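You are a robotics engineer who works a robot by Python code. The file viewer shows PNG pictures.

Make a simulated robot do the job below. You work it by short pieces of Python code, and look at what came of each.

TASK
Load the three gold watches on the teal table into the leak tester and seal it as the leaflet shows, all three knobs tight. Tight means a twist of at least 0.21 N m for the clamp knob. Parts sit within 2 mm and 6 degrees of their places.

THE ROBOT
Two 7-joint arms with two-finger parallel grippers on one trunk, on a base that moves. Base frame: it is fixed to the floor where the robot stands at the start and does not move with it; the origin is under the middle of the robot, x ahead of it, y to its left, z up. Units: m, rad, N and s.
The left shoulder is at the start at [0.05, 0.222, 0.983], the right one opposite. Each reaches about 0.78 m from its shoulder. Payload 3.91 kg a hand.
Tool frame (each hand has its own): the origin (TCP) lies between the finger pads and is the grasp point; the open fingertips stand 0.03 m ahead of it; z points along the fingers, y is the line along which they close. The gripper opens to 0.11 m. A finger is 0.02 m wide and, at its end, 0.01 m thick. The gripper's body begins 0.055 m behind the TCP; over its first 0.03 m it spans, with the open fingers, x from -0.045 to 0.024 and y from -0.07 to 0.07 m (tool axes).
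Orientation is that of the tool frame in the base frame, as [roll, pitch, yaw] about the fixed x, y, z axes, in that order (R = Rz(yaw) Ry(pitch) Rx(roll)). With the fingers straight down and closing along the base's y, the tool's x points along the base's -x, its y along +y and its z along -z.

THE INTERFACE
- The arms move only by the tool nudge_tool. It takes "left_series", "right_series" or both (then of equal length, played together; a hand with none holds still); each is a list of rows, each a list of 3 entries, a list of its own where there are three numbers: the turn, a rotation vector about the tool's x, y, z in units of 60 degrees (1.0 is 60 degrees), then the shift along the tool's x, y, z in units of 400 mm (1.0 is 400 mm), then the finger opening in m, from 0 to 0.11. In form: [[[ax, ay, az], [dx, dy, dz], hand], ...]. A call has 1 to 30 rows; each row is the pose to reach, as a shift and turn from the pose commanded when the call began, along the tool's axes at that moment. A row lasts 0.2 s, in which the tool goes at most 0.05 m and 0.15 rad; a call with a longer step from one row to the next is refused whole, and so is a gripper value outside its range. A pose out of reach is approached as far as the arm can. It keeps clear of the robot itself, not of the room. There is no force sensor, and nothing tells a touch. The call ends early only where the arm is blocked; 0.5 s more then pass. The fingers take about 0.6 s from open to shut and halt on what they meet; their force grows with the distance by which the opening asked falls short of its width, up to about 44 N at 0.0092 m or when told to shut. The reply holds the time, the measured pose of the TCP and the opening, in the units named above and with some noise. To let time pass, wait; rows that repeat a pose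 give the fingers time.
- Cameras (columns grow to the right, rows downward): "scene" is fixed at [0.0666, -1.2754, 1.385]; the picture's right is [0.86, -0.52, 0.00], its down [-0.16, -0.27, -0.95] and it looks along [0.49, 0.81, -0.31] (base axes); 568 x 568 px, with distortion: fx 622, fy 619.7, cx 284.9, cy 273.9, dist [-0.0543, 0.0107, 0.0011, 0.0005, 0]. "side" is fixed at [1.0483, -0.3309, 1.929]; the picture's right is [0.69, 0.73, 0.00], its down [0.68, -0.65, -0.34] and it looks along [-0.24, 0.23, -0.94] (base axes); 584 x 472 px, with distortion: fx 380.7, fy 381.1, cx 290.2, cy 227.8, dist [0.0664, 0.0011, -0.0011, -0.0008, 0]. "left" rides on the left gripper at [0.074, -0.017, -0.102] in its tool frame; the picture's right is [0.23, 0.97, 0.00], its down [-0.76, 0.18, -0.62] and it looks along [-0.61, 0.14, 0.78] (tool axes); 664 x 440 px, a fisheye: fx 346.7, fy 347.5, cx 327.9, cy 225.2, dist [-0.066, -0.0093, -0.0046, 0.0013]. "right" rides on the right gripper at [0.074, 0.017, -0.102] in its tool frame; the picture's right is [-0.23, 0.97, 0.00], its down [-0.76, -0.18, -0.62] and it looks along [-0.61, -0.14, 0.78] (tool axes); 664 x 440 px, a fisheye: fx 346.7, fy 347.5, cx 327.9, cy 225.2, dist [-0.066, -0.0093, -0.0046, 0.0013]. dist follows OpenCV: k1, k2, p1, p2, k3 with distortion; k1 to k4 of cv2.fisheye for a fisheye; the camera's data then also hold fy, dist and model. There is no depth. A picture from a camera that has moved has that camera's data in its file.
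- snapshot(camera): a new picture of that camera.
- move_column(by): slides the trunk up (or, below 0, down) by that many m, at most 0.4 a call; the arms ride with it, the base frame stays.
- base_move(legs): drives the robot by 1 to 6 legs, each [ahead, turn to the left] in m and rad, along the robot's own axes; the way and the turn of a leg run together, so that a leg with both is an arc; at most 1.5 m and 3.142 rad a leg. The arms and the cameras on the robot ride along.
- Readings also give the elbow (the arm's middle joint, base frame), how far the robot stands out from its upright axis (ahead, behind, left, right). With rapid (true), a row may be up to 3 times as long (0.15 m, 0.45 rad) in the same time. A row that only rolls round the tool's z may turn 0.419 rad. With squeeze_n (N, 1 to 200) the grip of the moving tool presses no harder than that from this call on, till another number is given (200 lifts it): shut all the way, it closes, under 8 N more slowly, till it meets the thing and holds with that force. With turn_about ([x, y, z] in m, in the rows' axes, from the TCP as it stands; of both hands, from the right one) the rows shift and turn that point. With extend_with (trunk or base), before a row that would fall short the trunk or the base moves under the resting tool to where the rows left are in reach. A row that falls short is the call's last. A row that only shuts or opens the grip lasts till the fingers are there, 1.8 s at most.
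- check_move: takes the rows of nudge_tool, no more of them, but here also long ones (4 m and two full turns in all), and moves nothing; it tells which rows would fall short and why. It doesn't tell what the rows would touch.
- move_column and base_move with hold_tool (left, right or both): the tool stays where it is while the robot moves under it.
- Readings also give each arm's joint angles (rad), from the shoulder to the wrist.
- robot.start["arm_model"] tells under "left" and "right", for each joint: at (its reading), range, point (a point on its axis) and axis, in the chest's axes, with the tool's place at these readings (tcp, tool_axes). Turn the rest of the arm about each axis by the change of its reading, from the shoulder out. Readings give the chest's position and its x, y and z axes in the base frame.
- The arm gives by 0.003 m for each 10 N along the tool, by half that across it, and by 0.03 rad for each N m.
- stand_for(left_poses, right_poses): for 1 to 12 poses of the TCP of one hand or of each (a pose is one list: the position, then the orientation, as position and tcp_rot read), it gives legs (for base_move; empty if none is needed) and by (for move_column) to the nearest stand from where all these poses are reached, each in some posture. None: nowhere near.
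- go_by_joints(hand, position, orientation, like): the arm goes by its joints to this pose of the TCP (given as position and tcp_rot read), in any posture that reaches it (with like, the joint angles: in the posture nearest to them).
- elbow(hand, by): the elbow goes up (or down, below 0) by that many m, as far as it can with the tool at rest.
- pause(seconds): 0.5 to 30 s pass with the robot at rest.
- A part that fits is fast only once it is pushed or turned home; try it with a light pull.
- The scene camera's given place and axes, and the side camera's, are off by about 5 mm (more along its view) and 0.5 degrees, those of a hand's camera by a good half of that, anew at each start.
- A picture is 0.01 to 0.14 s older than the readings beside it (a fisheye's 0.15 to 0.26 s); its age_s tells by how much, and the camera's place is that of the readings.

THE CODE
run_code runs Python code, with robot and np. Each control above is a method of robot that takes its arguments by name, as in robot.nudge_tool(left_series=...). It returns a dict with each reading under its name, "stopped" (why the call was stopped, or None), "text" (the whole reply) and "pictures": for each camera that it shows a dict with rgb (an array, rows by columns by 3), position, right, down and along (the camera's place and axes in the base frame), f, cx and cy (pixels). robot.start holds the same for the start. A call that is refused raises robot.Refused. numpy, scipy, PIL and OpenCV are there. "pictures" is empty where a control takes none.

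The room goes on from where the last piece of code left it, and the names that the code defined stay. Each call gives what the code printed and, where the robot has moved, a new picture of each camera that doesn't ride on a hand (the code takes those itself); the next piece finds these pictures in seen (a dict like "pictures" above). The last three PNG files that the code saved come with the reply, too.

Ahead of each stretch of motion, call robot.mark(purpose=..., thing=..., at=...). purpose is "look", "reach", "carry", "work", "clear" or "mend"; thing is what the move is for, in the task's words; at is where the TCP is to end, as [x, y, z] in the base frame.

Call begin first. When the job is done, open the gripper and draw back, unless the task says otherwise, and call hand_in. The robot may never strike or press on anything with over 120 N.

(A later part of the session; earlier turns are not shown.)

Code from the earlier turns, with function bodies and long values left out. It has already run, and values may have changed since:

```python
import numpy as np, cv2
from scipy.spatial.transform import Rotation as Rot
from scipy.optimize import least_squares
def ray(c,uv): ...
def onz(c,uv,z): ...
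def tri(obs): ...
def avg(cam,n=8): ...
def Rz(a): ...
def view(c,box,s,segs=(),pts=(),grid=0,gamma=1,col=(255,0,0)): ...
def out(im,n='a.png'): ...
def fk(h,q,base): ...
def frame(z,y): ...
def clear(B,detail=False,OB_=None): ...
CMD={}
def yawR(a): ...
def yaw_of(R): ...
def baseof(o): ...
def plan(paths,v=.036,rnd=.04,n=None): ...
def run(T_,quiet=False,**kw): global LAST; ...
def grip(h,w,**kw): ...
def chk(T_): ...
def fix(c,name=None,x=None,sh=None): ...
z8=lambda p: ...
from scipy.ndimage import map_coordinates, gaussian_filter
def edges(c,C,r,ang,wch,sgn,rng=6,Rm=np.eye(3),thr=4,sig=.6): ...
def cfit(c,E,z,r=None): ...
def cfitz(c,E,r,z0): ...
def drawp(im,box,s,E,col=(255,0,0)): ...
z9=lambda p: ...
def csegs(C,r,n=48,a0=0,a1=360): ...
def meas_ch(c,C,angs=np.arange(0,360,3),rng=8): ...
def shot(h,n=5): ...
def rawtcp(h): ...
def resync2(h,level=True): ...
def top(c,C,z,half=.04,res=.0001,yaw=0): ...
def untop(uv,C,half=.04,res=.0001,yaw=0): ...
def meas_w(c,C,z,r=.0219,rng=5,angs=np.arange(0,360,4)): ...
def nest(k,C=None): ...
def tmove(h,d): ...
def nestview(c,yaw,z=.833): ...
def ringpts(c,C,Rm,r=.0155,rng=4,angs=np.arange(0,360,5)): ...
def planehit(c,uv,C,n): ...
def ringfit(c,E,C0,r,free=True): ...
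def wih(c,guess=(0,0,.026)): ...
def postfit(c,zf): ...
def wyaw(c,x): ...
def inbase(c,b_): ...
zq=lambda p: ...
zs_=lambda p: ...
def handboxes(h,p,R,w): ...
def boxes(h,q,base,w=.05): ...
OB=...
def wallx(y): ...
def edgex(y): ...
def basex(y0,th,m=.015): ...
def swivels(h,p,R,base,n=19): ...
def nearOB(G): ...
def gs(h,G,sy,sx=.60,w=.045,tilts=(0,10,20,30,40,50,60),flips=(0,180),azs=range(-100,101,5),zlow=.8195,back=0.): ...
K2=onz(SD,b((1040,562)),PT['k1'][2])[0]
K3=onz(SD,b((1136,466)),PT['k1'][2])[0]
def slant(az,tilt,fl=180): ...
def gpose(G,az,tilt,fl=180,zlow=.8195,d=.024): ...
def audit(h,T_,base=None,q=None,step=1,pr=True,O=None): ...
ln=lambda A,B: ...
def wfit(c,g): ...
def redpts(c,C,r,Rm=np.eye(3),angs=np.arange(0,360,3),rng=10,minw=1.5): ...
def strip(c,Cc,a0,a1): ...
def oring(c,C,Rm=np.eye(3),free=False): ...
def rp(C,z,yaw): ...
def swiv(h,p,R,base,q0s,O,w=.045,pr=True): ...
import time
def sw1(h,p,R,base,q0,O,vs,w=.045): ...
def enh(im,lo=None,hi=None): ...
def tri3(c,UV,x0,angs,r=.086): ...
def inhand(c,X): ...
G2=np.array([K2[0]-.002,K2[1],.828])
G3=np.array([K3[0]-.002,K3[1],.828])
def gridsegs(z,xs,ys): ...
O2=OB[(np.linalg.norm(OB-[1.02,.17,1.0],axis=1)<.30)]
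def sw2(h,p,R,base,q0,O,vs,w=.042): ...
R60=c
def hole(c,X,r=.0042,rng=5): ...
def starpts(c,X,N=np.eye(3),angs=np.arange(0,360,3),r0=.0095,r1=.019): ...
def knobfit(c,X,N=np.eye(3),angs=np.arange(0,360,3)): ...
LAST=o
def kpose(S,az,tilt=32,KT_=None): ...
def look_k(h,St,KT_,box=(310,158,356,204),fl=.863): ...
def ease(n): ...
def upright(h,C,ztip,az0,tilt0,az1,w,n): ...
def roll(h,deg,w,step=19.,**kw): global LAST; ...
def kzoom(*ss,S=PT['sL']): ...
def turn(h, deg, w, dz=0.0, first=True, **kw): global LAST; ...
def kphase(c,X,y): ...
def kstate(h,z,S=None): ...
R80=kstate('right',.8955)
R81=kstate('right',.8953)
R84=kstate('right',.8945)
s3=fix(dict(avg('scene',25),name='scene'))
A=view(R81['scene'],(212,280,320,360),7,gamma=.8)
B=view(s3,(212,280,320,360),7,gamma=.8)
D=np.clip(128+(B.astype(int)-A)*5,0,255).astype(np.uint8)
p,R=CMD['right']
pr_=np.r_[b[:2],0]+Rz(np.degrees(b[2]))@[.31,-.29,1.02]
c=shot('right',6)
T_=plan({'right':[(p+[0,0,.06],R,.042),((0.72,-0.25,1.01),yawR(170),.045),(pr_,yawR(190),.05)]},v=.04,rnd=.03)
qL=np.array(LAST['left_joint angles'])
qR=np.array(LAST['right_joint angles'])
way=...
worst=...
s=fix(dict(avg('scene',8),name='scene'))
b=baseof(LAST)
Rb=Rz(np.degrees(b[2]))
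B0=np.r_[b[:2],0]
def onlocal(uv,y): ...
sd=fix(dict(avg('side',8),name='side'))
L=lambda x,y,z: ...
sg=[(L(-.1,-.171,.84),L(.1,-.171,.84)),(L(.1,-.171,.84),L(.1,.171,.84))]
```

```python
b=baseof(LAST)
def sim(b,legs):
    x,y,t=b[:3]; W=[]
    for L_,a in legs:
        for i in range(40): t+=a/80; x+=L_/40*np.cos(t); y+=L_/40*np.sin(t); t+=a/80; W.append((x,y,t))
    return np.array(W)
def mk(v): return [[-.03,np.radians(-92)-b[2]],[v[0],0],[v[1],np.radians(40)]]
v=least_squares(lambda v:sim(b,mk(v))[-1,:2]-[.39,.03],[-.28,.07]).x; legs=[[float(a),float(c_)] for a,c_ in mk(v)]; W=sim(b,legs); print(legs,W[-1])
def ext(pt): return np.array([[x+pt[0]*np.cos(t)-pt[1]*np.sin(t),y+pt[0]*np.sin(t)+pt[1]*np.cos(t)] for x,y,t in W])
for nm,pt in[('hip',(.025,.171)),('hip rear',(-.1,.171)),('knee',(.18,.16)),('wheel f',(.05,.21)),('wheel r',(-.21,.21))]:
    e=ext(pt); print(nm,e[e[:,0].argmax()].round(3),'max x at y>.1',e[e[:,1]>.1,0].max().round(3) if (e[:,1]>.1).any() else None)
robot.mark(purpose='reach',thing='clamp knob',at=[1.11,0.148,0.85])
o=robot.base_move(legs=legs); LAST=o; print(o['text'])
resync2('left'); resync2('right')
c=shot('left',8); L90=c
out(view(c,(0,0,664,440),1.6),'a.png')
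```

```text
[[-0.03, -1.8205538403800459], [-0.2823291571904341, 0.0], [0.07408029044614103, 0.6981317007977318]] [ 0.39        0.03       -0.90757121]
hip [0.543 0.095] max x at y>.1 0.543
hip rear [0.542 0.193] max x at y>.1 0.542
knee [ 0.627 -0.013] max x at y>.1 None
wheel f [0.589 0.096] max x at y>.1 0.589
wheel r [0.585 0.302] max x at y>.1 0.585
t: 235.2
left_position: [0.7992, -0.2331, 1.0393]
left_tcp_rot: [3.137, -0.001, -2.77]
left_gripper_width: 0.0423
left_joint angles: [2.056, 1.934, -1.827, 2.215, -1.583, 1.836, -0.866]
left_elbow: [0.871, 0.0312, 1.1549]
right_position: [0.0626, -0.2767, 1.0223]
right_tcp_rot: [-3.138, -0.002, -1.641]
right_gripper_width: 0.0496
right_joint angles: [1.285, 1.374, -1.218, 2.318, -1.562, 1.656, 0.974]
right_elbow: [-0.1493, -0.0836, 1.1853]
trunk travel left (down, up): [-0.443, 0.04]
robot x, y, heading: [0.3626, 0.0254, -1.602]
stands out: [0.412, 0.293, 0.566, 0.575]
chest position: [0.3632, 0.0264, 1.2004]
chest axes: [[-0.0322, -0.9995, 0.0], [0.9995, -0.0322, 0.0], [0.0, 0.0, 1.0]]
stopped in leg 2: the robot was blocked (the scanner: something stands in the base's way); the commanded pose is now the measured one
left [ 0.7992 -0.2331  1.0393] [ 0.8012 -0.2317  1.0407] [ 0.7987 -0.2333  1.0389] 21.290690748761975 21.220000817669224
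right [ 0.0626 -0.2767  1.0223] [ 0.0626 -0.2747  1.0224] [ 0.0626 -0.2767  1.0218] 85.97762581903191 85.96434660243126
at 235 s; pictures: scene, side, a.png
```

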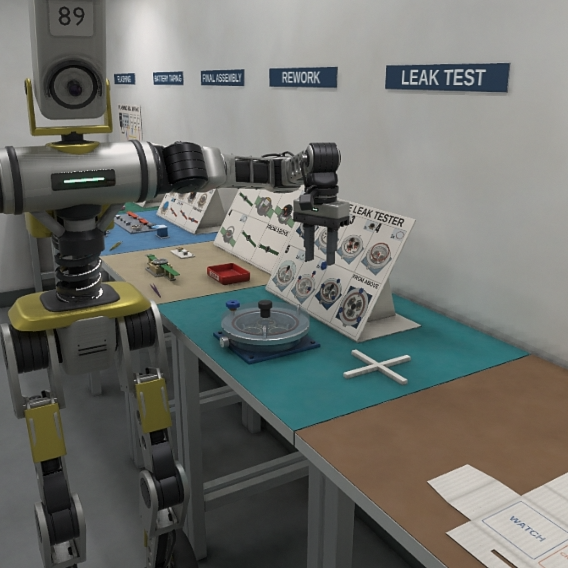

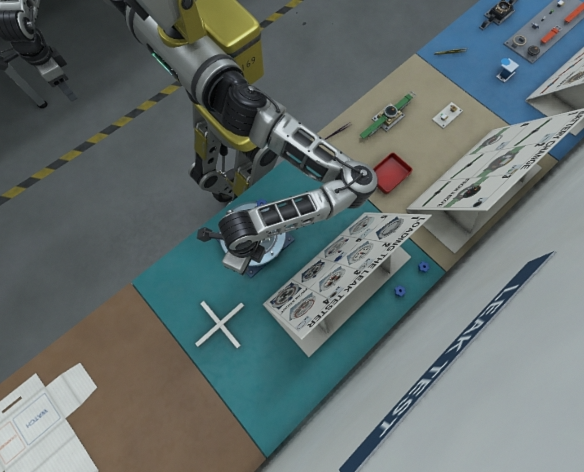

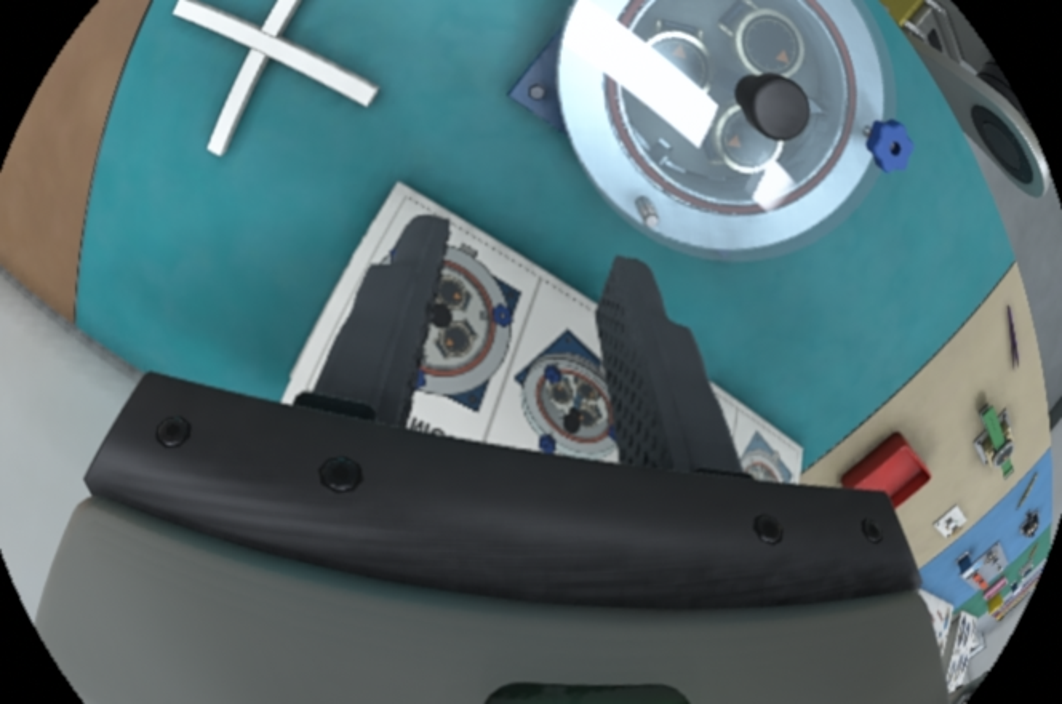

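```python
b=baseof(LAST)
for L_,th,zc in[(0,-50,1.2),(0,-56,1.2),(0,-50,1.16),(0,-56,1.16),(0,-62,1.14),(0.02,-50,1.17)]:
  e=sim(b,[[L_,np.radians(th)-b[2]]])[-1]; base=np.r_[e,zc]; sh=fk('left',np.array(LAST['left_joint angles']),base)[2][1]
  print('base',base.round(3),'sh',sh.round(3),'dL %.3f'%np.linalg.norm(sh-[.667,-.083,1.102]))
  for G,az,tilt,fl in[(G2,-80,38,180),(G2,-80,43,180),(G2,-80,48,180)]:
    p,R=gpose(G,az,tilt,fl)
    print('  ',G[1].round(2),az,tilt,fl,*sw2('left',p,R,base,[1.2,.8,-1.2,1.0,-1.5,1.,0.],O2,[-2.4,-2,-1.6,-1.2,-.8,-.4]))
```

```text
base [ 0.363  0.026 -0.873  1.2  ] sh [0.566 0.131 1.2  ] dL 0.256
   0.04 -80 38 180 -2.4:-4f -2.0:1f -1.6:5f -1.2:7f -0.8:8f -0.4:7f [ 0.83  1.16 -1.2   0.64 -0.74  0.97 -1.49]
   0.04 -80 43 180 -2.4:6f -2.0:11b -1.6:11b -1.2:11b -0.8:11b -0.4:11b [ 0.79  1.15 -1.2   0.59 -0.58  0.98 -1.61]
   0.04 -80 48 180 -2.4:11t -2.0:11t -1.6:11t -1.2:10f -0.8:10f -0.4:10f [ 0.76  1.12 -1.2   0.52 -0.44  1.02 -1.73]
base [ 0.363  0.026 -0.977  1.2  ] sh [0.575 0.109 1.2  ] dL 0.234
   0.04 -80 38 180 -2.4:-5f -2.0:0f -1.6:3f -1.2:5f -0.8:7f -0.4:8f [ 0.65  1.32 -1.2   0.73 -0.52  0.91 -1.56]
   0.04 -80 43 180 -2.4:4f -2.0:9f -1.6:11b -1.2:11b -0.8:11b -0.4:11b [ 0.61  1.31 -1.2   0.69 -0.35  0.94 -1.69]
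   0.04 -80 48 180 -2.4:11t -2.0:11t -1.6:11t -1.2:11t -0.8:10f -0.4:9f [ 0.57  1.28 -1.2   0.62 -0.19  0.98 -1.81]
base [ 0.363  0.026 -0.873  1.16 ] sh [0.566 0.131 1.16 ] dL 0.244
   0.04 -80 38 180 -2.4:4f -2.0:8f -1.6:10b -1.2:10b -0.8:10b -0.4:10b [ 0.88  1.26 -1.2   0.79 -0.81  0.98 -1.37]
   0.04 -80 43 180 -2.4:11b -2.0:11b -1.6:11b -1.2:11b -0.8:11b -0.4:11b [ 0.83  1.26 -1.2   0.77 -0.64  0.96 -1.49]
   0.04 -80 48 180 -2.4:11t -2.0:9f -1.6:8f -1.2:6f -0.8:5f -0.4:6f [ 0.79  1.26 -1.2   0.73 -0.48  0.97 -1.62]
base [ 0.363  0.026 -0.977  1.16 ] sh [0.575 0.109 1.16 ] dL 0.221
   0.04 -80 38 180 -2.4:4f -2.0:7f -1.6:9f -1.2:10b -0.8:10b -0.4:10b [ 0.7   1.43 -1.2   0.87 -0.58  0.91 -1.46]
   0.04 -80 43 180 -2.4:11b -2.0:11b -1.6:11b -1.2:11b -0.8:11b -0.4:11b [ 0.65  1.43 -1.2   0.84 -0.4   0.91 -1.6 ]
   0.04 -80 48 180 -2.4:11t -2.0:10f -1.6:9f -1.2:8f -0.8:7f -0.4:6f [ 0.59  1.41 -1.2   0.8  -0.22  0.94 -1.73]
base [ 0.363  0.026 -1.082  1.14 ] sh [0.583 0.087 1.14 ] dL 0.193
   0.04 -80 38 180 -2.4:9f -2.0:7f -1.6:6f -1.2:5f -0.8:3f [ 0.91  1.62 -1.6   0.96 -0.31  0.88 -1.57]
   0.04 -80 43 180 -2.4:11b -2.0:11b -1.6:11b -1.2:11b -0.8:11b -0.4:3f [ 0.39  1.61 -1.2   0.93 -0.04  0.9  -1.75]
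   0.04 -80 48 180 -2.4:10f -2.0:11f -1.6:11t -1.2:11t -0.8:11t -0.4:11t [ 0.32  1.6  -1.2   0.89  0.14  0.94 -1.89]
base [ 0.37   0.008 -0.873  1.17 ] sh [0.572 0.112 1.17 ] dL 0.228
   0.04 -80 38 180 -2.4:1f -2.0:6f -1.6:9f -1.2:10b -0.8:10b -0.4:10b [ 0.82  1.29 -1.2   0.81 -0.74  0.96 -1.43]
   0.04 -80 43 180 -2.4:11b -2.0:11b -1.6:11b -1.2:11b -0.8:11b -0.4:11b [ 0.77  1.29 -1.2   0.78 -0.57  0.96 -1.56]
   0.04 -80 48 180 -2.4:11t -2.0:11t -1.6:9f -1.2:8f -0.8:7f -0.4:7f [ 0.73  1.28 -1.2   0.73 -0.41  0.98 -1.68]
at 235 s; pictures: none, as the robot has not moved
```

```python
b=baseof(LAST)
o=robot.base_move(legs=[[0,float(np.radians(-52)-b[2])]]); LAST=o; print(o['text'])
resync2('left'); resync2('right')
c=shot('left',8); L91=c
out(view(c,(0,0,664,440),1.6,pts=[K2,K3]+list(OB[(abs(OB[:,1]-.143)<.004)|(abs(OB[:,1]-.25)<.006)][::2])),'a.png')
```

```text
t: 237.6
left_position: [0.8658, 0.1012, 1.0393]
left_tcp_rot: [3.136, 0.002, -2.081]
left_gripper_width: 0.0423
left_joint angles: [2.056, 1.934, -1.826, 2.213, -1.583, 1.836, -0.867]
left_elbow: [0.7512, 0.3556, 1.1588]
right_position: [0.3232, -0.4003, 1.021]
right_tcp_rot: [-3.14, -0.003, -0.953]
right_gripper_width: 0.0496
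right_joint angles: [1.283, 1.375, -1.218, 2.318, -1.562, 1.656, 0.972]
right_elbow: [0.0358, -0.3868, 1.1854]
trunk travel left (down, up): [-0.443, 0.04]
robot x, y, heading: [0.3599, 0.0269, -0.912]
stands out: [0.412, 0.293, 0.566, 0.575]
chest position: [0.363, 0.0262, 1.2004]
chest axes: [[0.6096, -0.7927, 0.0], [0.7927, 0.6096, 0.0002], [-0.0001, -0.0001, 1.0]]
left [0.8658 0.1012 1.0393] [0.8644 0.1023 1.0407] [0.865  0.1022 1.0391] 60.767482833275686 60.55632229102361
right [ 0.3232 -0.4003  1.021 ] [ 0.3242 -0.3979  1.0215] [ 0.3227 -0.3986  1.0212] 125.39712212403255 125.3660899235985
at 238 s; pictures: scene, side, a.png
```

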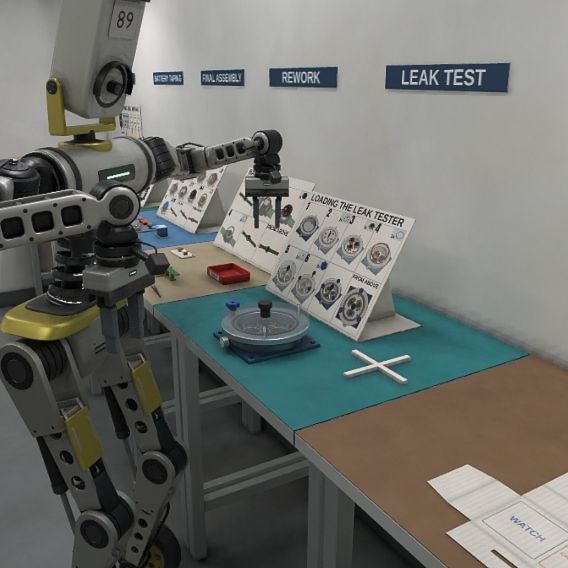

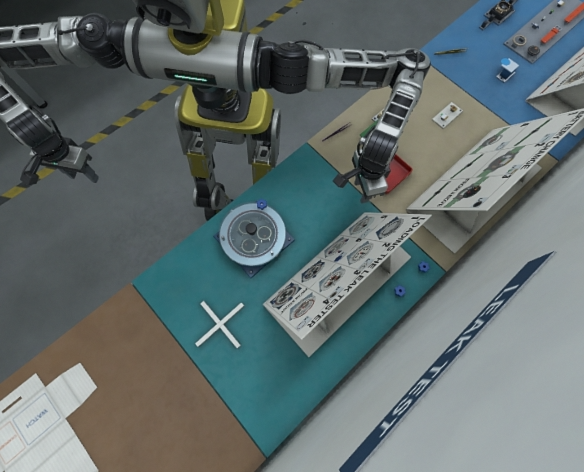

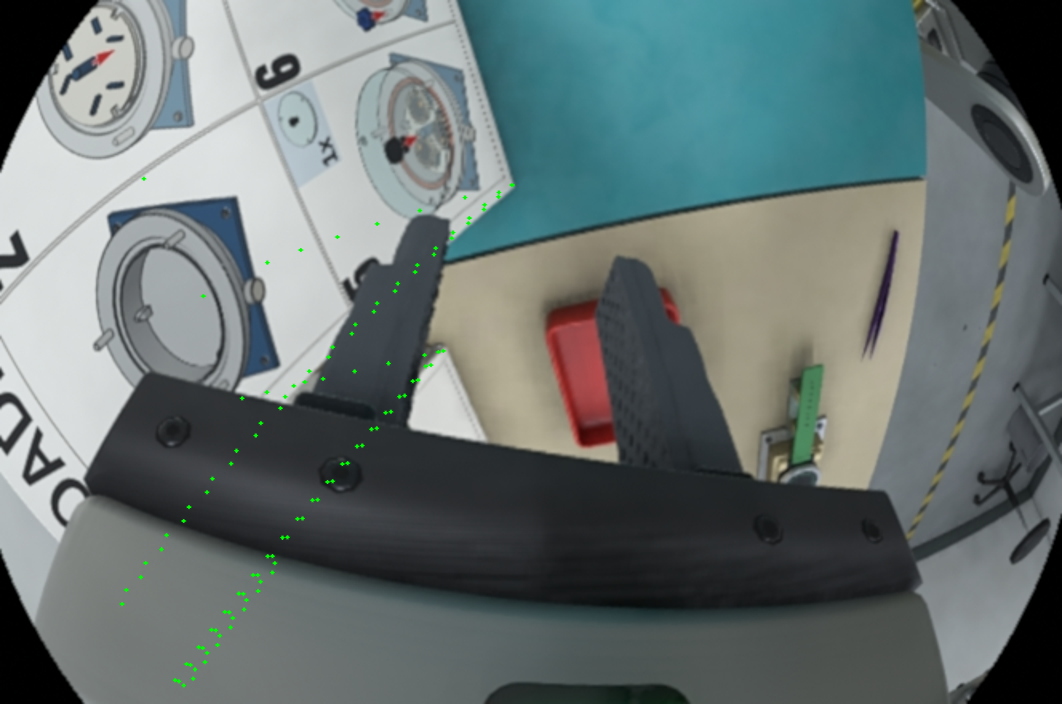

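```python
from scipy.optimize import minimize
from scipy.interpolate import CubicSpline
def mkO(OB):
    m=(OB[:,1]>-.04)&(OB[:,1]<.38); Q=OB[m]
    edge=(abs(Q[:,1]-.143)<.008)|(abs(Q[:,1]-.25)<.010)|(Q[:,2]>1.072)|((abs(Q[:,1]-.06)<.006)&(Q[:,0]>1.0))
    rng=np.random.default_rng(0); return Q[edge|(rng.random(len(Q))<.25)]
O3=mkO(OB); print(len(O3))
bB=baseof(LAST); SH=fk('left',np.array(LAST['left_joint angles']),bB)[2]; print(SH.round(3),np.linalg.norm(SH[3]-SH[1]),np.linalg.norm(SH[5]-SH[3]))
SHL=SH[1]; LU,LF=np.linalg.norm(SH[3]-SH[1]),np.linalg.norm(SH[5]-SH[3])
def st2pose(s): R=slant(s[3],s[4],180); return np.array(s[:3])-R[:,2]*.024,R
def armB(s,w,sw=0.):
    p,R=st2pose(s); wr=p-R[:,2]*.19; d=wr-SHL; D=np.linalg.norm(d); u=d/D; D=min(D,LU+LF-.002)
    a=(LU**2-LF**2+D*D)/(2*D); hh=np.sqrt(LU**2-a*a); l=np.cross([0,0,1.],u); l/=np.linalg.norm(l); up=np.cross(u,l)
    el=SHL+a*u+hh*(np.cos(sw)*l+np.sin(sw)*up); z=(wr-el)/np.linalg.norm(wr-el); y=np.cross(z,R[:,2]); y/=np.linalg.norm(y); F=frame(z,y)
    return [('fore1',wr-z*.25,F,(0,0,.03),.046,0),('fore2',wr-z*.1,F,(.022,.025,.1),.006,0),('wrist',wr,frame(y,z),(0,0,.037),.031,1)]+handboxes('left',p,R,w),np.linalg.norm(d)
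SCL=np.array([1,1,1,1/400.,1/400.])
def optpath(S0,w,it=40,goal=.03,sw=.3):
    X=np.array(S0,float)*SCL; n=len(X)
    def pen(x):
        B,D=armB(x/SCL,w,sw); c=clear(B,OB_=O3); return (np.maximum(0,goal-c)**2).sum()*60+np.maximum(0,goal*.5-c).sum()**2*600+max(0,D-.572)**2*300+max(0,.25-D)**2*300
    def f(v):
        Y=np.vstack([X[0],v.reshape(-1,5),X[-1]]); d=np.diff(Y,axis=0); dd=np.diff(Y,2,axis=0)
        J=(d**2).sum()*3+(dd**2).sum()*8; g=np.zeros_like(Y); g[1:]+=6*d; g[:-1]-=6*d; g[2:]+=16*dd; g[1:-1]-=32*dd; g[:-2]+=16*dd
        for i in range(1,n-1):
            p0=pen(Y[i]); J+=p0
            if p0>0:
                for k in range(5):
                    e=np.zeros(5); e[k]=2e-4; g[i,k]+=(pen(Y[i]+e)-p0)/2e-4
        return J,g[1:-1].ravel()
    r=minimize(f,X[1:-1].ravel(),jac=True,method='L-BFGS-B',options=dict(maxiter=it))
    return np.vstack([X[0],r.x.reshape(-1,5),X[-1]])/SCL
def resamp(K,n):
    K=np.array(K,float); s=np.r_[0,np.cumsum(np.linalg.norm(np.diff(K*SCL,axis=0),axis=1))]; t=np.linspace(0,s[-1],n)
    return np.stack([np.interp(t,s,K[:,k]) for k in range(5)],1)
def showp(S,w,sw=.3):
    for s in S: B,D=armB(s,w,sw); print(s.round(3),clear(B,True,O3),'D %.3f'%D)
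p,R=CMD['left']; s0=np.r_[p+R[:,2]*.024,yaw_of(R)-180,0]
pg3,Rg3=gpose(G3,-34,32,180); sg=np.r_[pg3+Rg3[:,2]*.024,-34,32]
t0=time.time()
S3=optpath(resamp([s0,(0.95,0.19,1.03,-100,12),(1.08,0.17,1.0,-75,25),(1.11,0.15,.91,-55,30),sg],20),.044)
print(time.time()-t0); showp(S3,.044)
```

```text
1584
[[0.519 0.083 1.2  ]
 [0.57  0.122 1.2  ]
 [0.619 0.195 1.186]
 [0.75  0.355 1.155]
 [0.8   0.279 1.179]
 [0.866 0.102 1.229]
 [0.865 0.102 1.174]] 0.2982496687490272 0.2886892002792754
41.78360915184021
[   0.865    0.102    1.016 -119.444    0.   ] (0.0814, 'tip', 'leaf') D 0.298
[   0.881    0.119    1.019 -115.715    2.3  ] (0.0689, 'tip', 'leaf') D 0.317
[   0.898    0.136    1.021 -111.989    4.601] (0.0558, 'tip', 'leaf') D 0.338
[   0.914    0.153    1.024 -108.281    6.904] (0.0438, 'tip', 'leaf') D 0.358
[   0.93     0.171    1.027 -104.57     9.206] (0.0373, 'tip', 'leaf') D 0.380
[   0.948    0.182    1.028 -100.667   11.481] (0.0298, 'tip', 'leaf') D 0.401
[  0.968   0.188   1.026 -96.56   13.742] (0.0293, 'tip', 'leaf') D 0.421
[  0.99    0.186   1.021 -92.388  16.063] (0.0315, 'tip', 'leaf') D 0.441
[  1.011   0.186   1.017 -88.291  18.171] (0.0306, 'tip', 'leaf') D 0.459
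[  1.03    0.183   1.014 -84.859  18.594] (0.0252, 'body', 'leaf') D 0.473
[  1.057   0.172   1.011 -83.462  17.703] (0.0183, 'body', 'leaf') D 0.494
[  1.063   0.162   1.005 -79.167  20.355] (0.0166, 'fing', 'leaf') D 0.493
[  1.06    0.158   0.987 -77.966  22.069] (0.0136, 'body', 'leaf') D 0.488
[  1.088   0.151   0.954 -69.233  23.259] (0.0026, 'body', 'leaf') D 0.503
[  1.113   0.135   0.926 -60.118  22.043] (0.0165, 'body', 'leaf') D 0.516
[  1.12    0.131   0.907 -54.751  24.375] (0.021, 'wrist', 'leaf') D 0.515
[  1.115   0.132   0.891 -49.272  27.231] (0.0223, 'wrist', 'leaf') D 0.503
[  1.112   0.135   0.873 -43.403  29.815] (0.0242, 'wrist', 'leaf') D 0.494
[  1.114   0.136   0.853 -38.249  30.797] (0.0235, 'wrist', 'leaf') D 0.493
[  1.121   0.141   0.83  -34.     32.   ] (0.0188, 'wrist', 'leaf') D 0.502
at 238 s; pictures: none, as the robot has not moved
```

```python
t0=time.time()
S3b=optpath(resamp([s0,(0.95,0.19,1.05,-95,12),(1.06,0.18,1.06,-65,22),(1.13,0.145,1.02,-45,25),(1.135,0.14,.92,-38,28),sg],22),.044,it=60)
print(time.time()-t0); showp(S3b,.044)
```

```text
52.10032033920288
[   0.865    0.102    1.016 -119.444    0.   ] (0.0814, 'tip', 'leaf') D 0.298
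[   0.881    0.119    1.022 -114.79     2.283] (0.0711, 'tip', 'leaf') D 0.317
[   0.897    0.135    1.029 -110.139    4.567] (0.0597, 'tip', 'leaf') D 0.338
[   0.913    0.153    1.036 -105.527    6.858] (0.0498, 'tip', 'leaf') D 0.358
[   0.929    0.17     1.042 -100.913    9.149] (0.0442, 'tip', 'leaf') D 0.379
[  0.947   0.182   1.048 -95.936  11.37 ] (0.0385, 'tip', 'leaf') D 0.399
[  0.967   0.188   1.051 -90.463  13.494] (0.0358, 'tip', 'leaf') D 0.418
[  0.988   0.187   1.054 -84.489  15.522] (0.0345, 'tip', 'leaf') D 0.435
[  1.01    0.186   1.056 -78.488  17.55 ] (0.0353, 'tip', 'leaf') D 0.450
[  1.032   0.191   1.06  -72.934  19.687] (0.0297, 'tip', 'leaf') D 0.466
[  1.058   0.195   1.056 -67.448  21.726] (0.0297, 'fing', 'leaf') D 0.484
[  1.082   0.186   1.051 -61.762  22.545] (0.024, 'fing', 'leaf') D 0.495
[  1.103   0.171   1.05  -56.274  22.012] (0.0293, 'body', 'leaf') D 0.505
[  1.115   0.156   1.051 -50.941  23.476] (0.0266, 'cam', 'wall') D 0.504
[  1.121   0.152   1.048 -45.009  28.044] (0.0222, 'body', 'leaf') D 0.492
[  1.131   0.146   0.997 -43.121  32.838] (0.0005, 'body', 'leaf') D 0.489
[  1.133   0.137   0.948 -45.657  31.913] (0.0139, 'body', 'leaf') D 0.499
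[  1.13    0.137   0.925 -43.165  31.236] (0.0196, 'body', 'leaf') D 0.497
[  1.129   0.139   0.907 -39.496  30.94 ] (0.0239, 'body', 'leaf') D 0.495
[  1.127   0.139   0.883 -37.44   30.843] (0.0241, 'wrist', 'leaf') D 0.496
[  1.124   0.139   0.857 -35.255  30.941] (0.0229, 'wrist', 'leaf') D 0.498
[  1.121   0.141   0.83  -34.     32.   ] (0.0188, 'wrist', 'leaf') D 0.502
at 238 s; pictures: none, as the robot has not moved
```

```python
s=fix(dict(avg('scene',16),name='scene')); sd=fix(dict(avg('side',16),name='side'))
A=OB[(OB[:,2]>1.07)]; 
for m in(A[:,1]<.2,A[:,1]>.2): Q=A[m]; print(Q.min(0).round(4),Q.max(0).round(4))
F_=OB[(abs(OB[:,1]-.06)<.008)&(OB[:,0]>OB[:,2]*.58+.42)&(OB[:,2]>.83)]; 
for z in np.arange(.83,1.05,.03): q=F_[abs(F_[:,2]-z)<.004]; print(round(z,2),q[:,0].max().round(3) if len(q) else None,end='; ')
Eg=OB[(abs(OB[:,1]-.143)<.004)|(abs(OB[:,1]-.25)<.004)]
out(view(s,(255,160,345,260),9,pts=Eg[::3],gamma=.8,grid=10),'a.png'); out(view(sd,(385,190,495,275),9,pts=Eg[::3],gamma=.8,grid=10),'b.png')
out(view(R60,(0,0,220,200),4,pts=F_[::2],gamma=.8,grid=20),'c.png')
```

```text
[ 1.0206 -0.2779  1.0712] [1.0397 0.1437 1.085 ]
[1.1102 0.2469 1.0712] [1.1276 0.5771 1.085 ]
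0.83 None; 0.86 1.057; 0.89 1.046; 0.92 1.038; 0.95 1.027; 0.98 1.019; 1.01 1.008; 1.04 None;
at 238 s; pictures: a.png, b.png, c.png
```

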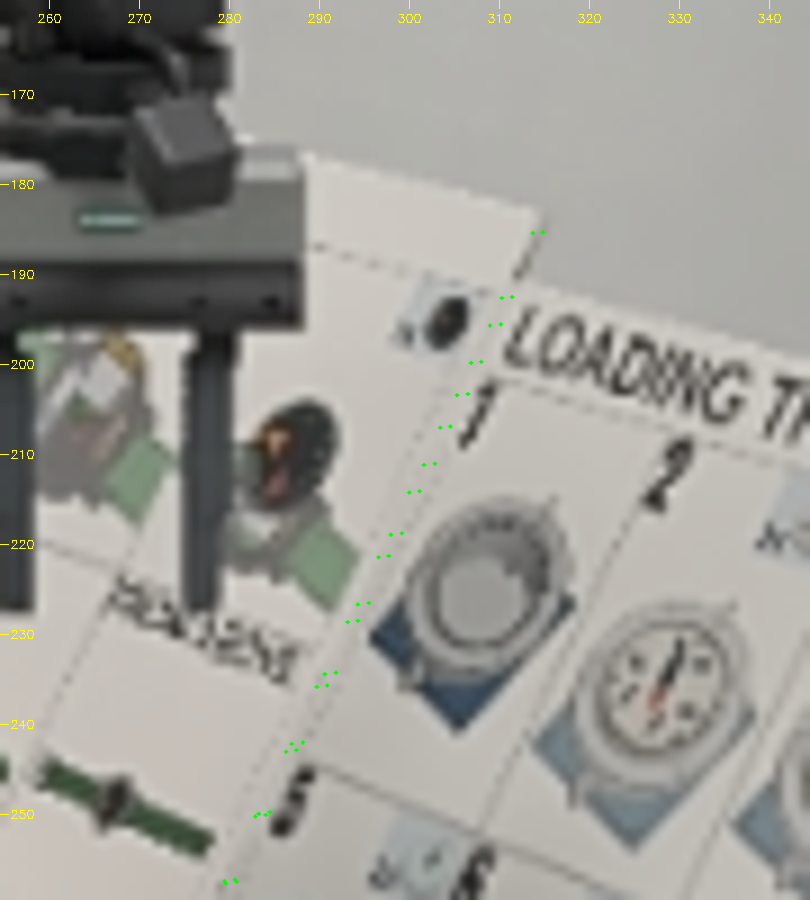

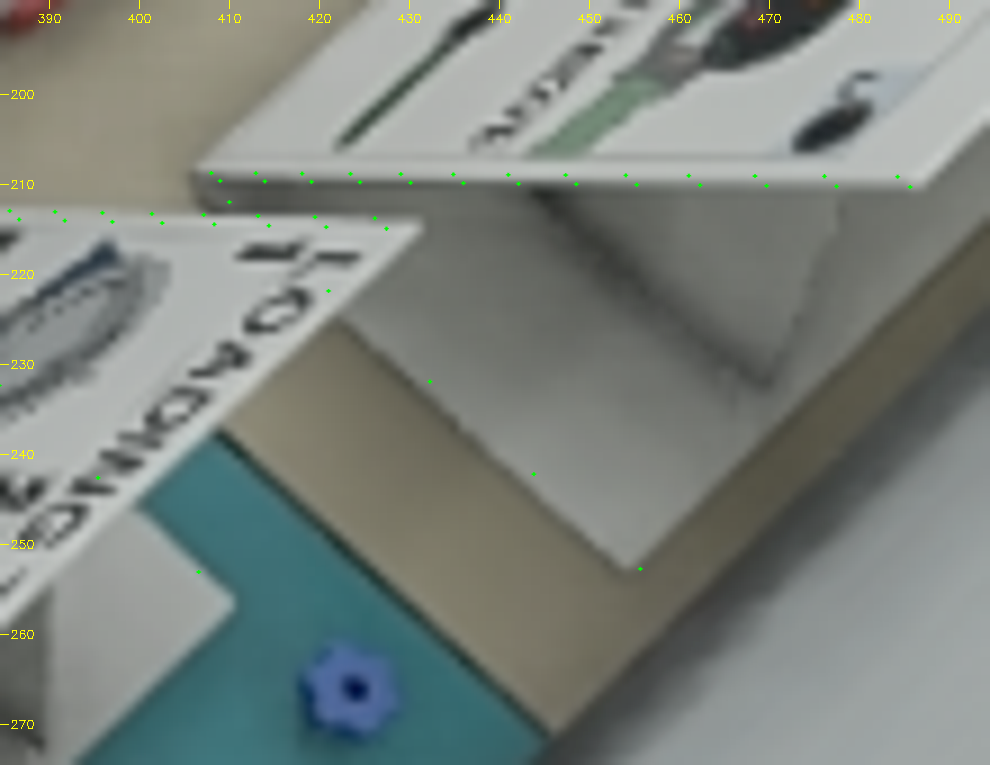

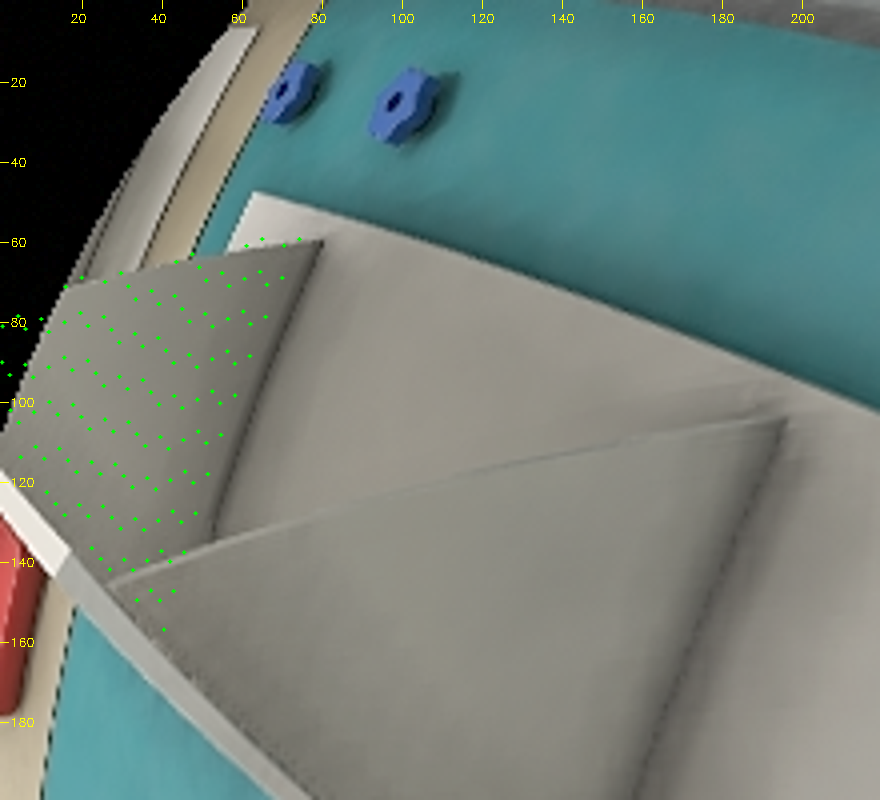

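```python
print(tri([(sd,np.array([431.,214.6])),(s,np.array([311.7,190.3]))]))
print(tri([(sd,np.array([487.3,210.4])),(s,np.array([314.,183.]))]))
print(tri([(sd,np.array([487.3,210.4])),(s,np.array([315.,183.6]))]))
print('wall foot',onz(sd,np.array([(446.,271),(494,216)]),.817).round(4),wallx(.2))
for y0 in(.143,.25):
    Q=OB[(abs(OB[:,1]-y0)<.004)&(OB[:,2]>1.04)]; print(Q[np.argsort(Q[:,2])][-6:].round(4))
print('fin foot',onz(R60,np.array([(80.,59.5),(63.5,47.5)]),.823).round(4),onz(sd,np.array([(390.,273.5),(410.7,256.7)]),.823).round(4))
```

```text
(array([1.03677317, 0.1427755 , 1.08540268]), [array([-0. , -0.3]), array([0.2, 0.1])])
(array([1.11851007, 0.24767517, 1.083992  ]), [array([-0.1, -1.1]), array([0.8, 0.3])])
(array([1.11984667, 0.24715828, 1.08274624]), [array([-0. , -0.4]), array([0.3, 0.1])])
wall foot [[1.1782 0.185  0.817 ]
 [1.1686 0.427  0.817 ]] 1.1894
[[1.0277 0.1437 1.0712]
 [1.0317 0.1436 1.0712]
 [1.0357 0.1436 1.0781]
 [1.0317 0.1436 1.0781]
 [1.0357 0.1436 1.085 ]
 [1.0397 0.1436 1.085 ]]
[[1.1102 0.2472 1.0712]
 [1.1142 0.2471 1.0712]
 [1.1181 0.247  1.0781]
 [1.1141 0.2471 1.0781]
 [1.118  0.247  1.085 ]
 [1.122  0.2469 1.085 ]]
fin foot [[1.0633 0.0588 0.823 ]
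 [1.0757 0.1383 0.823 ]] [[1.0707 0.058  0.823 ]
 [1.079  0.1411 0.823 ]]
at 238 s; pictures: none, as the robot has not moved
```

```python
from scipy.spatial import cKDTree
from scipy import ndimage
t0=time.time()
res=.002; g0=np.array([.70,-.10,.76]); gn=np.array([300,290,300])
occ=np.zeros(gn,bool)
def addpoly(P,n=260):
    P=np.array(P,float); u,v=np.meshgrid(np.linspace(0,1,n),np.linspace(0,1,n)); u=u.ravel()[:,None]; v=v.ravel()[:,None]
    Q=(1-u)*(1-v)*P[0]+u*(1-v)*P[1]+u*v*P[2]+(1-u)*v*P[3]; I=np.round((Q-g0)/res).astype(int); I=I[((I>=0)&(I<gn)).all(1)]; occ[tuple(I.T)]=True
POLY=[]
for dx in(0,.004):
    POLY+=[[(.878+dx,-.1,.823),(.882+dx,.1437,.823),(1.0357+dx,.1437,1.0855),(1.032+dx,-.1,1.0855)],[(.969+dx,.25,.823),(.974+dx,.47,.823),(1.122+dx,.47,1.085),(1.118+dx,.247,1.085)]]
for y in(.056,.061): POLY+=[[(.885,y,.823),(1.070,y,.823),(1.003,y,1.025),(1.002,y,1.025)]]
for y in(.312,.317): POLY+=[[(.975,y,.823),(1.155,y,.823),(1.09,y,1.025),(1.089,y,1.025)]]
POLY+=[[(.88,-.1,.823),(1.076,-.1,.823),(1.079,.143,.823),(.88,.143,.823)],[(.97,.25,.823),(1.16,.247,.823),(1.16,.47,.823),(.97,.47,.823)]]
for P in POLY: addpoly(P)
SDF=ndimage.distance_transform_edt(~occ).astype(np.float32)*res
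xs=g0[0]+res*np.arange(gn[0]); ys=g0[1]+res*np.arange(gn[1])
SDF=np.minimum(SDF,(wallx(ys)[None,:]-xs[:,None])[:,:,None].astype(np.float32))
print('fin2',onz(sd,np.array([(470.,232.5)]),.823).round(3),time.time()-t0)
def surf(B,sp=.007):
    P=[];Rr=[]
    for n,c,F,hs,rad,cyl in B:
        hs=np.array(hs,float)
        if cyl:
            a=np.linspace(0,2*np.pi,int(2*np.pi*rad/sp)+1,endpoint=False); L=[(r*np.cos(t),r*np.sin(t),z) for t in a for z in np.linspace(-hs[2],hs[2],int(2*hs[2]/sp)+2) for r in([rad,rad*.55] if abs(abs(z)-hs[2])<1e-9 else [rad])]; rr=0
        else:
            ax=[np.linspace(-h_,h_,int(2*h_/sp)+2) if h_>0 else np.array([0.]) for h_ in hs]
            L=np.stack(np.meshgrid(*ax,indexing='ij'),-1).reshape(-1,3); L=L[(np.abs(np.abs(L)-hs)<1e-9).any(1)]; rr=rad
        P.append(c+np.array(L)@F.T); Rr.append(np.full(len(L),rr))
    return np.vstack(P),np.concatenate(Rr)
HP,HR=surf(handboxes('left',np.zeros(3),np.eye(3),.044)+[('wr',np.array([0,0,-.19]),np.eye(3),(0,0,0),.036,0)],.009); HP=HP-[0,0,.024]; print(len(HP))
GX=np.arange(.98,1.161,.006); GY=np.arange(.02,.221,.008); GZ=np.arange(.83,1.091,.010); AZ=np.arange(-100,-9,5.); TL=np.arange(0,50.1,5.)
C5=np.zeros((len(AZ),len(TL),len(GX),len(GY),len(GZ)),np.float32)
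XX,YY,ZZ=np.meshgrid(GX,GY,GZ,indexing='ij'); GG=np.stack([XX,YY,ZZ],-1)
for i,az in enumerate(AZ):
    for j,tl in enumerate(TL):
        R=slant(az,tl,180); I=np.round((HP@R.T+[GX[0],GY[0],GZ[0]]-g0)/res).astype(int); m=np.full(XX.shape,1,np.float32)
        for (a,b_,c_),r in zip(I,HR):
            v=SDF[a:a+3*len(GX):3,b_:b_+4*len(GY):4,c_:c_+5*len(GZ):5]
            if v.shape!=m.shape: v=SDF[np.ix_(np.clip(a+3*np.arange(len(GX)),0,gn[0]-1),np.clip(b_+4*np.arange(len(GY)),0,gn[1]-1),np.clip(c_+5*np.arange(len(GZ)),0,gn[2]-1))]
            np.minimum(m,v-np.float32(r),out=m)
        wr=GG-R[:,2]*.214; d=wr-SHL; D=np.linalg.norm(d,axis=-1,keepdims=True); u=d/D; Dc=np.minimum(D,LU+LF-.002)
        a=(LU**2-LF**2+Dc*Dc)/(2*Dc); hh=np.sqrt(LU**2-a*a); l=np.cross([0,0,1.],u); l/=np.linalg.norm(l,axis=-1,keepdims=True); up=np.cross(u,l)
        el=SHL+a*u+hh*(np.cos(.2)*l+np.sin(.2)*up)
        for t in np.linspace(0.05,.7,14):
            I=np.clip(np.round((wr+(el-wr)*t-g0)/res).astype(int),0,gn-1); m=np.minimum(m,SDF[I[...,0],I[...,1],I[...,2]]-.034)
        m[D[...,0]>.574]=-1; C5[i,j]=m
print(time.time()-t0)
idx=lambda s:(np.abs(AZ-s[3]).argmin(),np.abs(TL-s[4]).argmin(),np.abs(GX-s[0]).argmin(),np.abs(GY-s[1]).argmin(),np.abs(GZ-s[2]).argmin())
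st=idx((.98,.19,1.07,-85,15)); print(C5[st])
for nm,g in[('K3',(1.121,.141,.85,-35,30)),('K2',(1.115,.05,.85,-80,45))]:
    for th in np.arange(.026,0,-.001):
        lab,_=ndimage.label(C5>=th,structure=ndimage.generate_binary_structure(5,2))
        if lab[st]>0 and lab[st]==lab[idx(g)]: print(nm,'corridor',round(th,3),'goal',C5[idx(g)]); break
```

```text
fin2 [[1.152 0.328 0.823]] 8.863601207733154
1062
60.776429176330566
0.037363086
K3 corridor 0.02 goal 0.024066634
K2 corridor 0.01 goal 0.010045428
at 238 s; pictures: none, as the robot has not moved
```

```python
import heapq, itertools
def dijk(st,g,th):
    ok=C5>=th; steps=np.array([5/400,5/400,.006,.008,.010]); NB=[np.array(d) for d in itertools.product((-1,0,1),repeat=5) if 0<np.count_nonzero(d)<=2]; NL=[np.linalg.norm(d*steps) for d in NB]
    NB=[tuple(int(v) for v in d) for d in NB]; sh=C5.shape; dist={st:0}; prev={}; pq=[(0,0,st)]; ga=np.array(g)
    while pq:
        _,d,u=heapq.heappop(pq)
        if u==g: break
        if d>dist[u]: continue
        for nb,L_ in zip(NB,NL):
            v=(u[0]+nb[0],u[1]+nb[1],u[2]+nb[2],u[3]+nb[3],u[4]+nb[4])
            if min(v)<0 or v[0]>=sh[0] or v[1]>=sh[1] or v[2]>=sh[2] or v[3]>=sh[3] or v[4]>=sh[4] or not ok[v]: continue
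            nd=d+L_*(1+max(0,.03-C5[v])*150)
            if nd<dist.get(v,1e9): dist[v]=nd; prev[v]=u; heapq.heappush(pq,(nd+np.linalg.norm((ga-v)*steps),nd,v))
    P=[g]
    while P[-1]!=st: P.append(prev[P[-1]])
    return np.array([(GX[u[2]],GY[u[3]],GZ[u[4]],AZ[u[0]],TL[u[1]]) for u in P[::-1]])
def sdf(Q): return map_coordinates(SDF,((Q-g0)/res).T,order=1,mode='nearest')
def cl_fast(s,sws=(.0,.4)):
    R=slant(s[3],s[4],180); G=np.array(s[:3]); Q=[G+HP@R.T]; r=[HR]
    wr=G-R[:,2]*.214; d=wr-SHL; D=np.linalg.norm(d); u=d/D; Dc=min(D,LU+LF-.002)
    a=(LU**2-LF**2+Dc*Dc)/(2*Dc); hh=np.sqrt(LU**2-a*a); l=np.cross([0,0,1.],u); l/=np.linalg.norm(l); up=np.cross(u,l)
    for sw in sws:
        el=SHL+a*u+hh*(np.cos(sw)*l+np.sin(sw)*up); Q.append(wr+(el-wr)*np.linspace(.05,.7,24)[:,None]); r.append(np.full(24,.034))
    return sdf(np.vstack(Q))-np.concatenate(r),D
def smooth(K,n=12,goal=.028,it=80,m=48):
    X=resamp(K,n)*SCL; tt=np.linspace(0,1,n); W=CubicSpline(tt,np.eye(n),bc_type='natural')(np.linspace(0,1,m))
    def pen(x):
        c,D=cl_fast(x/SCL); sm=-np.log(np.exp(-c/.0015).sum())*.0015+.003; return max(0,goal-sm)**3*6000+max(0,D-.572)**2*300
    def f(v):
        Y=np.vstack([X[0],v.reshape(-1,5),X[-1]]); Z=W@Y; d=np.diff(Z,axis=0); dd=np.diff(Z,2,axis=0)
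        J=(d**2).sum()*8+(dd**2).sum()*150; g=np.zeros_like(Z); g[1:]+=16*d; g[:-1]-=16*d; g[2:]+=300*dd; g[1:-1]-=600*dd; g[:-2]+=300*dd
        for i in range(1,m-1):
            p0=pen(Z[i]); J+=p0
            if p0>0:
                for k in range(5): e=np.zeros(5); e[k]=3e-4; g[i,k]+=(pen(Z[i]+e)-pen(Z[i]-e))/6e-4
        return J,(W.T@g)[1:-1].ravel()
    r=minimize(f,X[1:-1].ravel(),jac=True,method='L-BFGS-B',options=dict(maxiter=it))
    return W@np.vstack([X[0],r.x.reshape(-1,5),X[-1]])/SCL
t0=time.time()
K_=dijk(tuple(int(v) for v in st),tuple(int(v) for v in idx((1.121,.141,.85,-35,30))),.019); print(time.time()-t0); print(K_[::3].round(3))
S3=smooth(np.vstack([s0,(0.93,0.17,1.04,-103,8),K_[2:],sg])); print(time.time()-t0)
for s_ in S3[::2]: print(s_.round(3),cl_fast(s_)[0].min().round(4),clear(armB(s_,.044)[0],True,O2))
```

```text
77.16716837882996
[[   0.98     0.188    1.07   -85.      15.   ]
 [   0.998    0.188    1.04   -85.      15.   ]
 [   1.016    0.188    1.03   -85.      15.   ]
 [   1.034    0.188    1.03   -85.       5.   ]
 [   1.052    0.188    1.03   -95.       5.   ]
 [   1.07     0.18     1.02  -100.       5.   ]
 [   1.088    0.172    1.    -100.       5.   ]
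 [   1.094    0.172    0.97  -100.       5.   ]
 [   1.094    0.172    0.94   -95.       5.   ]
 [   1.1      0.156    0.91   -95.       5.   ]
 [   1.1      0.156    0.89   -80.      10.   ]
 [   1.1      0.148    0.88   -65.      15.   ]
 [   1.1      0.14     0.86   -55.      20.   ]
 [   1.106    0.14     0.86   -40.      30.   ]]
123.32772469520569
[   0.865    0.102    1.016 -119.444    0.   ] 0.0794 (0.0814, 'tip', 'leaf')
[   0.881    0.12     1.017 -117.836    2.377] 0.0659 (0.0683, 'tip', 'leaf')
[   0.897    0.138    1.019 -116.247    4.723] 0.0529 (0.0553, 'tip', 'leaf')
[   0.913    0.155    1.02  -114.699    7.003] 0.04 (0.0422, 'tip', 'leaf')
[   0.929    0.17     1.02  -113.256    9.168] 0.0322 (0.0341, 'tip', 'leaf')
[   0.946    0.182    1.019 -111.998   11.153] 0.0243 (0.0262, 'tip', 'leaf')
[   0.964    0.19     1.017 -111.064   12.791] 0.0243 (0.0249, 'tip', 'leaf')
[   0.983    0.192    1.012 -110.609   13.875] 0.0236 (0.0243, 'body', 'leaf')
[   1.001    0.19     1.006 -110.588   14.373] 0.0259 (0.0263, 'body', 'leaf')
[   1.02     0.183    0.998 -110.8     14.398] 0.0265 (0.0269, 'body', 'leaf')
[   1.038    0.175    0.989 -110.982   14.106] 0.0268 (0.0272, 'body', 'leaf')
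[   1.055    0.166    0.977 -110.804   13.705] 0.0258 (0.0253, 'bump', 'leaf')
[   1.069    0.159    0.962 -109.882   13.391] 0.0231 (0.0237, 'j7', 'leaf')
[   1.08     0.153    0.945 -107.753   13.34 ] 0.0244 (0.0239, 'bump', 'leaf')
[   1.087    0.149    0.927 -104.043   13.626] 0.0236 (0.0233, 'bump', 'leaf')
[  1.092   0.145   0.912 -98.61   14.087] 0.0226 (0.0228, 'wrist', 'leaf')
[  1.095   0.141   0.9   -91.51   14.65 ] 0.0223 (0.0223, 'wrist', 'leaf')
[  1.097   0.136   0.891 -83.372  15.667] 0.0244 (0.0225, 'wrist', 'leaf')
[  1.1     0.133   0.884 -74.875  17.471] 0.0254 (0.0209, 'wrist', 'leaf')
[  1.105   0.131   0.879 -66.303  19.791] 0.0249 (0.0192, 'wrist', 'leaf')
[  1.112   0.129   0.873 -57.842  22.205] 0.0252 (0.0201, 'wrist', 'leaf')
[  1.118   0.129   0.865 -49.905  24.704] 0.0249 (0.0212, 'wrist', 'leaf')
[  1.121   0.132   0.853 -42.968  27.463] 0.0252 (0.0213, 'wrist', 'leaf')
[  1.121   0.138   0.838 -36.893  30.461] 0.0198 (0.02, 'wrist', 'leaf')
at 238 s; pictures: none, as the robot has not moved
```

```python
def rowsS(S,w,v=.022,rot=.11,h='left'):
    P=[st2pose(s) for s in S]; L_=[max(np.linalg.norm(P[i+1][0]-P[i][0])/v,Rot.from_matrix(P[i][1].T@P[i+1][1]).magnitude()/rot,1e-6) for i in range(len(S)-1)]
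    cs=np.r_[0,np.cumsum(L_)]; n=int(np.ceil(cs[-1]))+2; tr=[]
    for u in ease(n):
        s=[np.interp(u*cs[-1],cs,np.array(S)[:,k]) for k in range(5)]; tr.append((*st2pose(s),w))
    return {h:tr}
Tall=rowsS(S3,.044); audit('left',Tall,step=2,O=O2)
T_=rowsS(S3[:16],.044); chk(T_); run(T_)
c=shot('left',8); L92=c
EDG=[((.882,.1437,.823),(1.0357,.1437,1.0855)),((1.0357,.1437,1.0855),(1.032,-.1,1.0855)),((.969,.25,.823),(1.118,.247,1.085)),((1.079,.143,.823),(.88,.143,.823)),((1.079,.143,.823),(1.076,-.1,.823)),((1.070,.061,.823),(1.003,.061,1.025)),((.97,.25,.823),(1.16,.247,.823)),((1.178,-.1,.817),(1.178,.3,.817))]
EDGS=[(np.array(A)+(np.array(B)-A)*k/6,np.array(A)+(np.array(B)-A)*(k+1)/6) for A,B in EDG for k in range(6)]
def vis(c,sg): return [(A,B) for A,B in sg if min((A-c['position'])@c['along']/np.linalg.norm(A-c['position']),(B-c['position'])@c['along']/np.linalg.norm(B-c['position']))>.3]
out(view(c,(0,0,664,440),1.8,segs=vis(c,EDGS),pts=[K2,K3]),'a.png')
```

```text
0 [0.871 0.108 1.04 ] (0.0771, 'tip', 'leaf') q [ 2.06  1.95 -1.82  2.19 -1.58  1.84 -0.9 ] e 0.0000
2 [0.896 0.137 1.042] (0.0568, 'tip', 'leaf') q [ 2.07  2.02 -1.78  2.06 -1.57  1.85 -1.04] e 0.0000
4 [0.925 0.168 1.043] (0.0362, 'tip', 'leaf') q [ 2.09  2.04 -1.76  1.89 -1.56  1.85 -1.18] e 0.0000
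6 [0.96  0.193 1.041] (0.0241, 'tip', 'leaf') q [ 2.1   2.01 -1.76  1.68 -1.55  1.83 -1.3 ] e 0.0000
8 [1.001 0.196 1.03 ] (0.0259, 'body', 'leaf') q [ 2.11  1.91 -1.84  1.46 -1.52  1.76 -1.41] e 0.0000
10 [1.037 0.182 1.013] (0.0271, 'body', 'leaf') q [ 2.1   1.77 -1.96  1.27 -1.46  1.65 -1.49] e 0.0000
12 [1.068 0.165 0.988] (0.0241, 'j7', 'leaf') q [ 2.03  1.62 -2.09  1.09 -1.32  1.5  -1.55] e 0.0000
14 [1.088 0.155 0.953] (0.0234, 'bump', 'leaf') q [ 1.89  1.5  -2.19  0.95 -1.13  1.32 -1.55] e 0.0000
16 [1.095 0.148 0.924] (0.0223, 'wrist', 'leaf') q [ 1.79  1.47 -2.23  0.94 -1.02  1.17 -1.38] e 0.0000
18 [1.097 0.142 0.912] (0.0218, 'wrist', 'leaf') q [ 1.78  1.49 -2.25  0.99 -1.    1.06 -1.17] e 0.0000
20 [1.101 0.139 0.903] (0.0188, 'wrist', 'leaf') q [ 1.77  1.52 -2.26  1.05 -1.    0.94 -0.97] e 0.0000
22 [1.108 0.137 0.894] (0.0194, 'wrist', 'leaf') q [ 1.75  1.54 -2.28  1.1  -1.01  0.8  -0.76] e 0.0000
24 [1.113 0.139 0.878] (0.0205, 'wrist', 'leaf') q [ 1.72  1.56 -2.31  1.15 -1.04  0.62 -0.54] e 0.0000
26 [1.111 0.146 0.855] (0.0195, 'wrist', 'leaf') q [ 1.67  1.57 -2.36  1.22 -1.07  0.4  -0.33] e 0.0000
27 [1.11  0.148 0.85 ] (0.0173, 'tip', 'leaf') q [ 1.65  1.57 -2.38  1.23 -1.09  0.35 -0.28] e 0.0000
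worst (0.0173, 'tip', 'leaf', 27)
every row is in reach
t 239.9 stopped None base [ 0.3632  0.0264 -0.9147  1.2   ]
  left [0.994  0.1971 1.0307] err mm [-0.1  0.  -1.9] rot err deg [0.33 0.27 0.11] yaw 69.6 w 0.0437 q [ 1.86  1.91 -1.68  1.5  -1.43  1.69 -1.4 ] el [0.749 0.358 1.176]
at 240 s; pictures: scene, side, a.png
```

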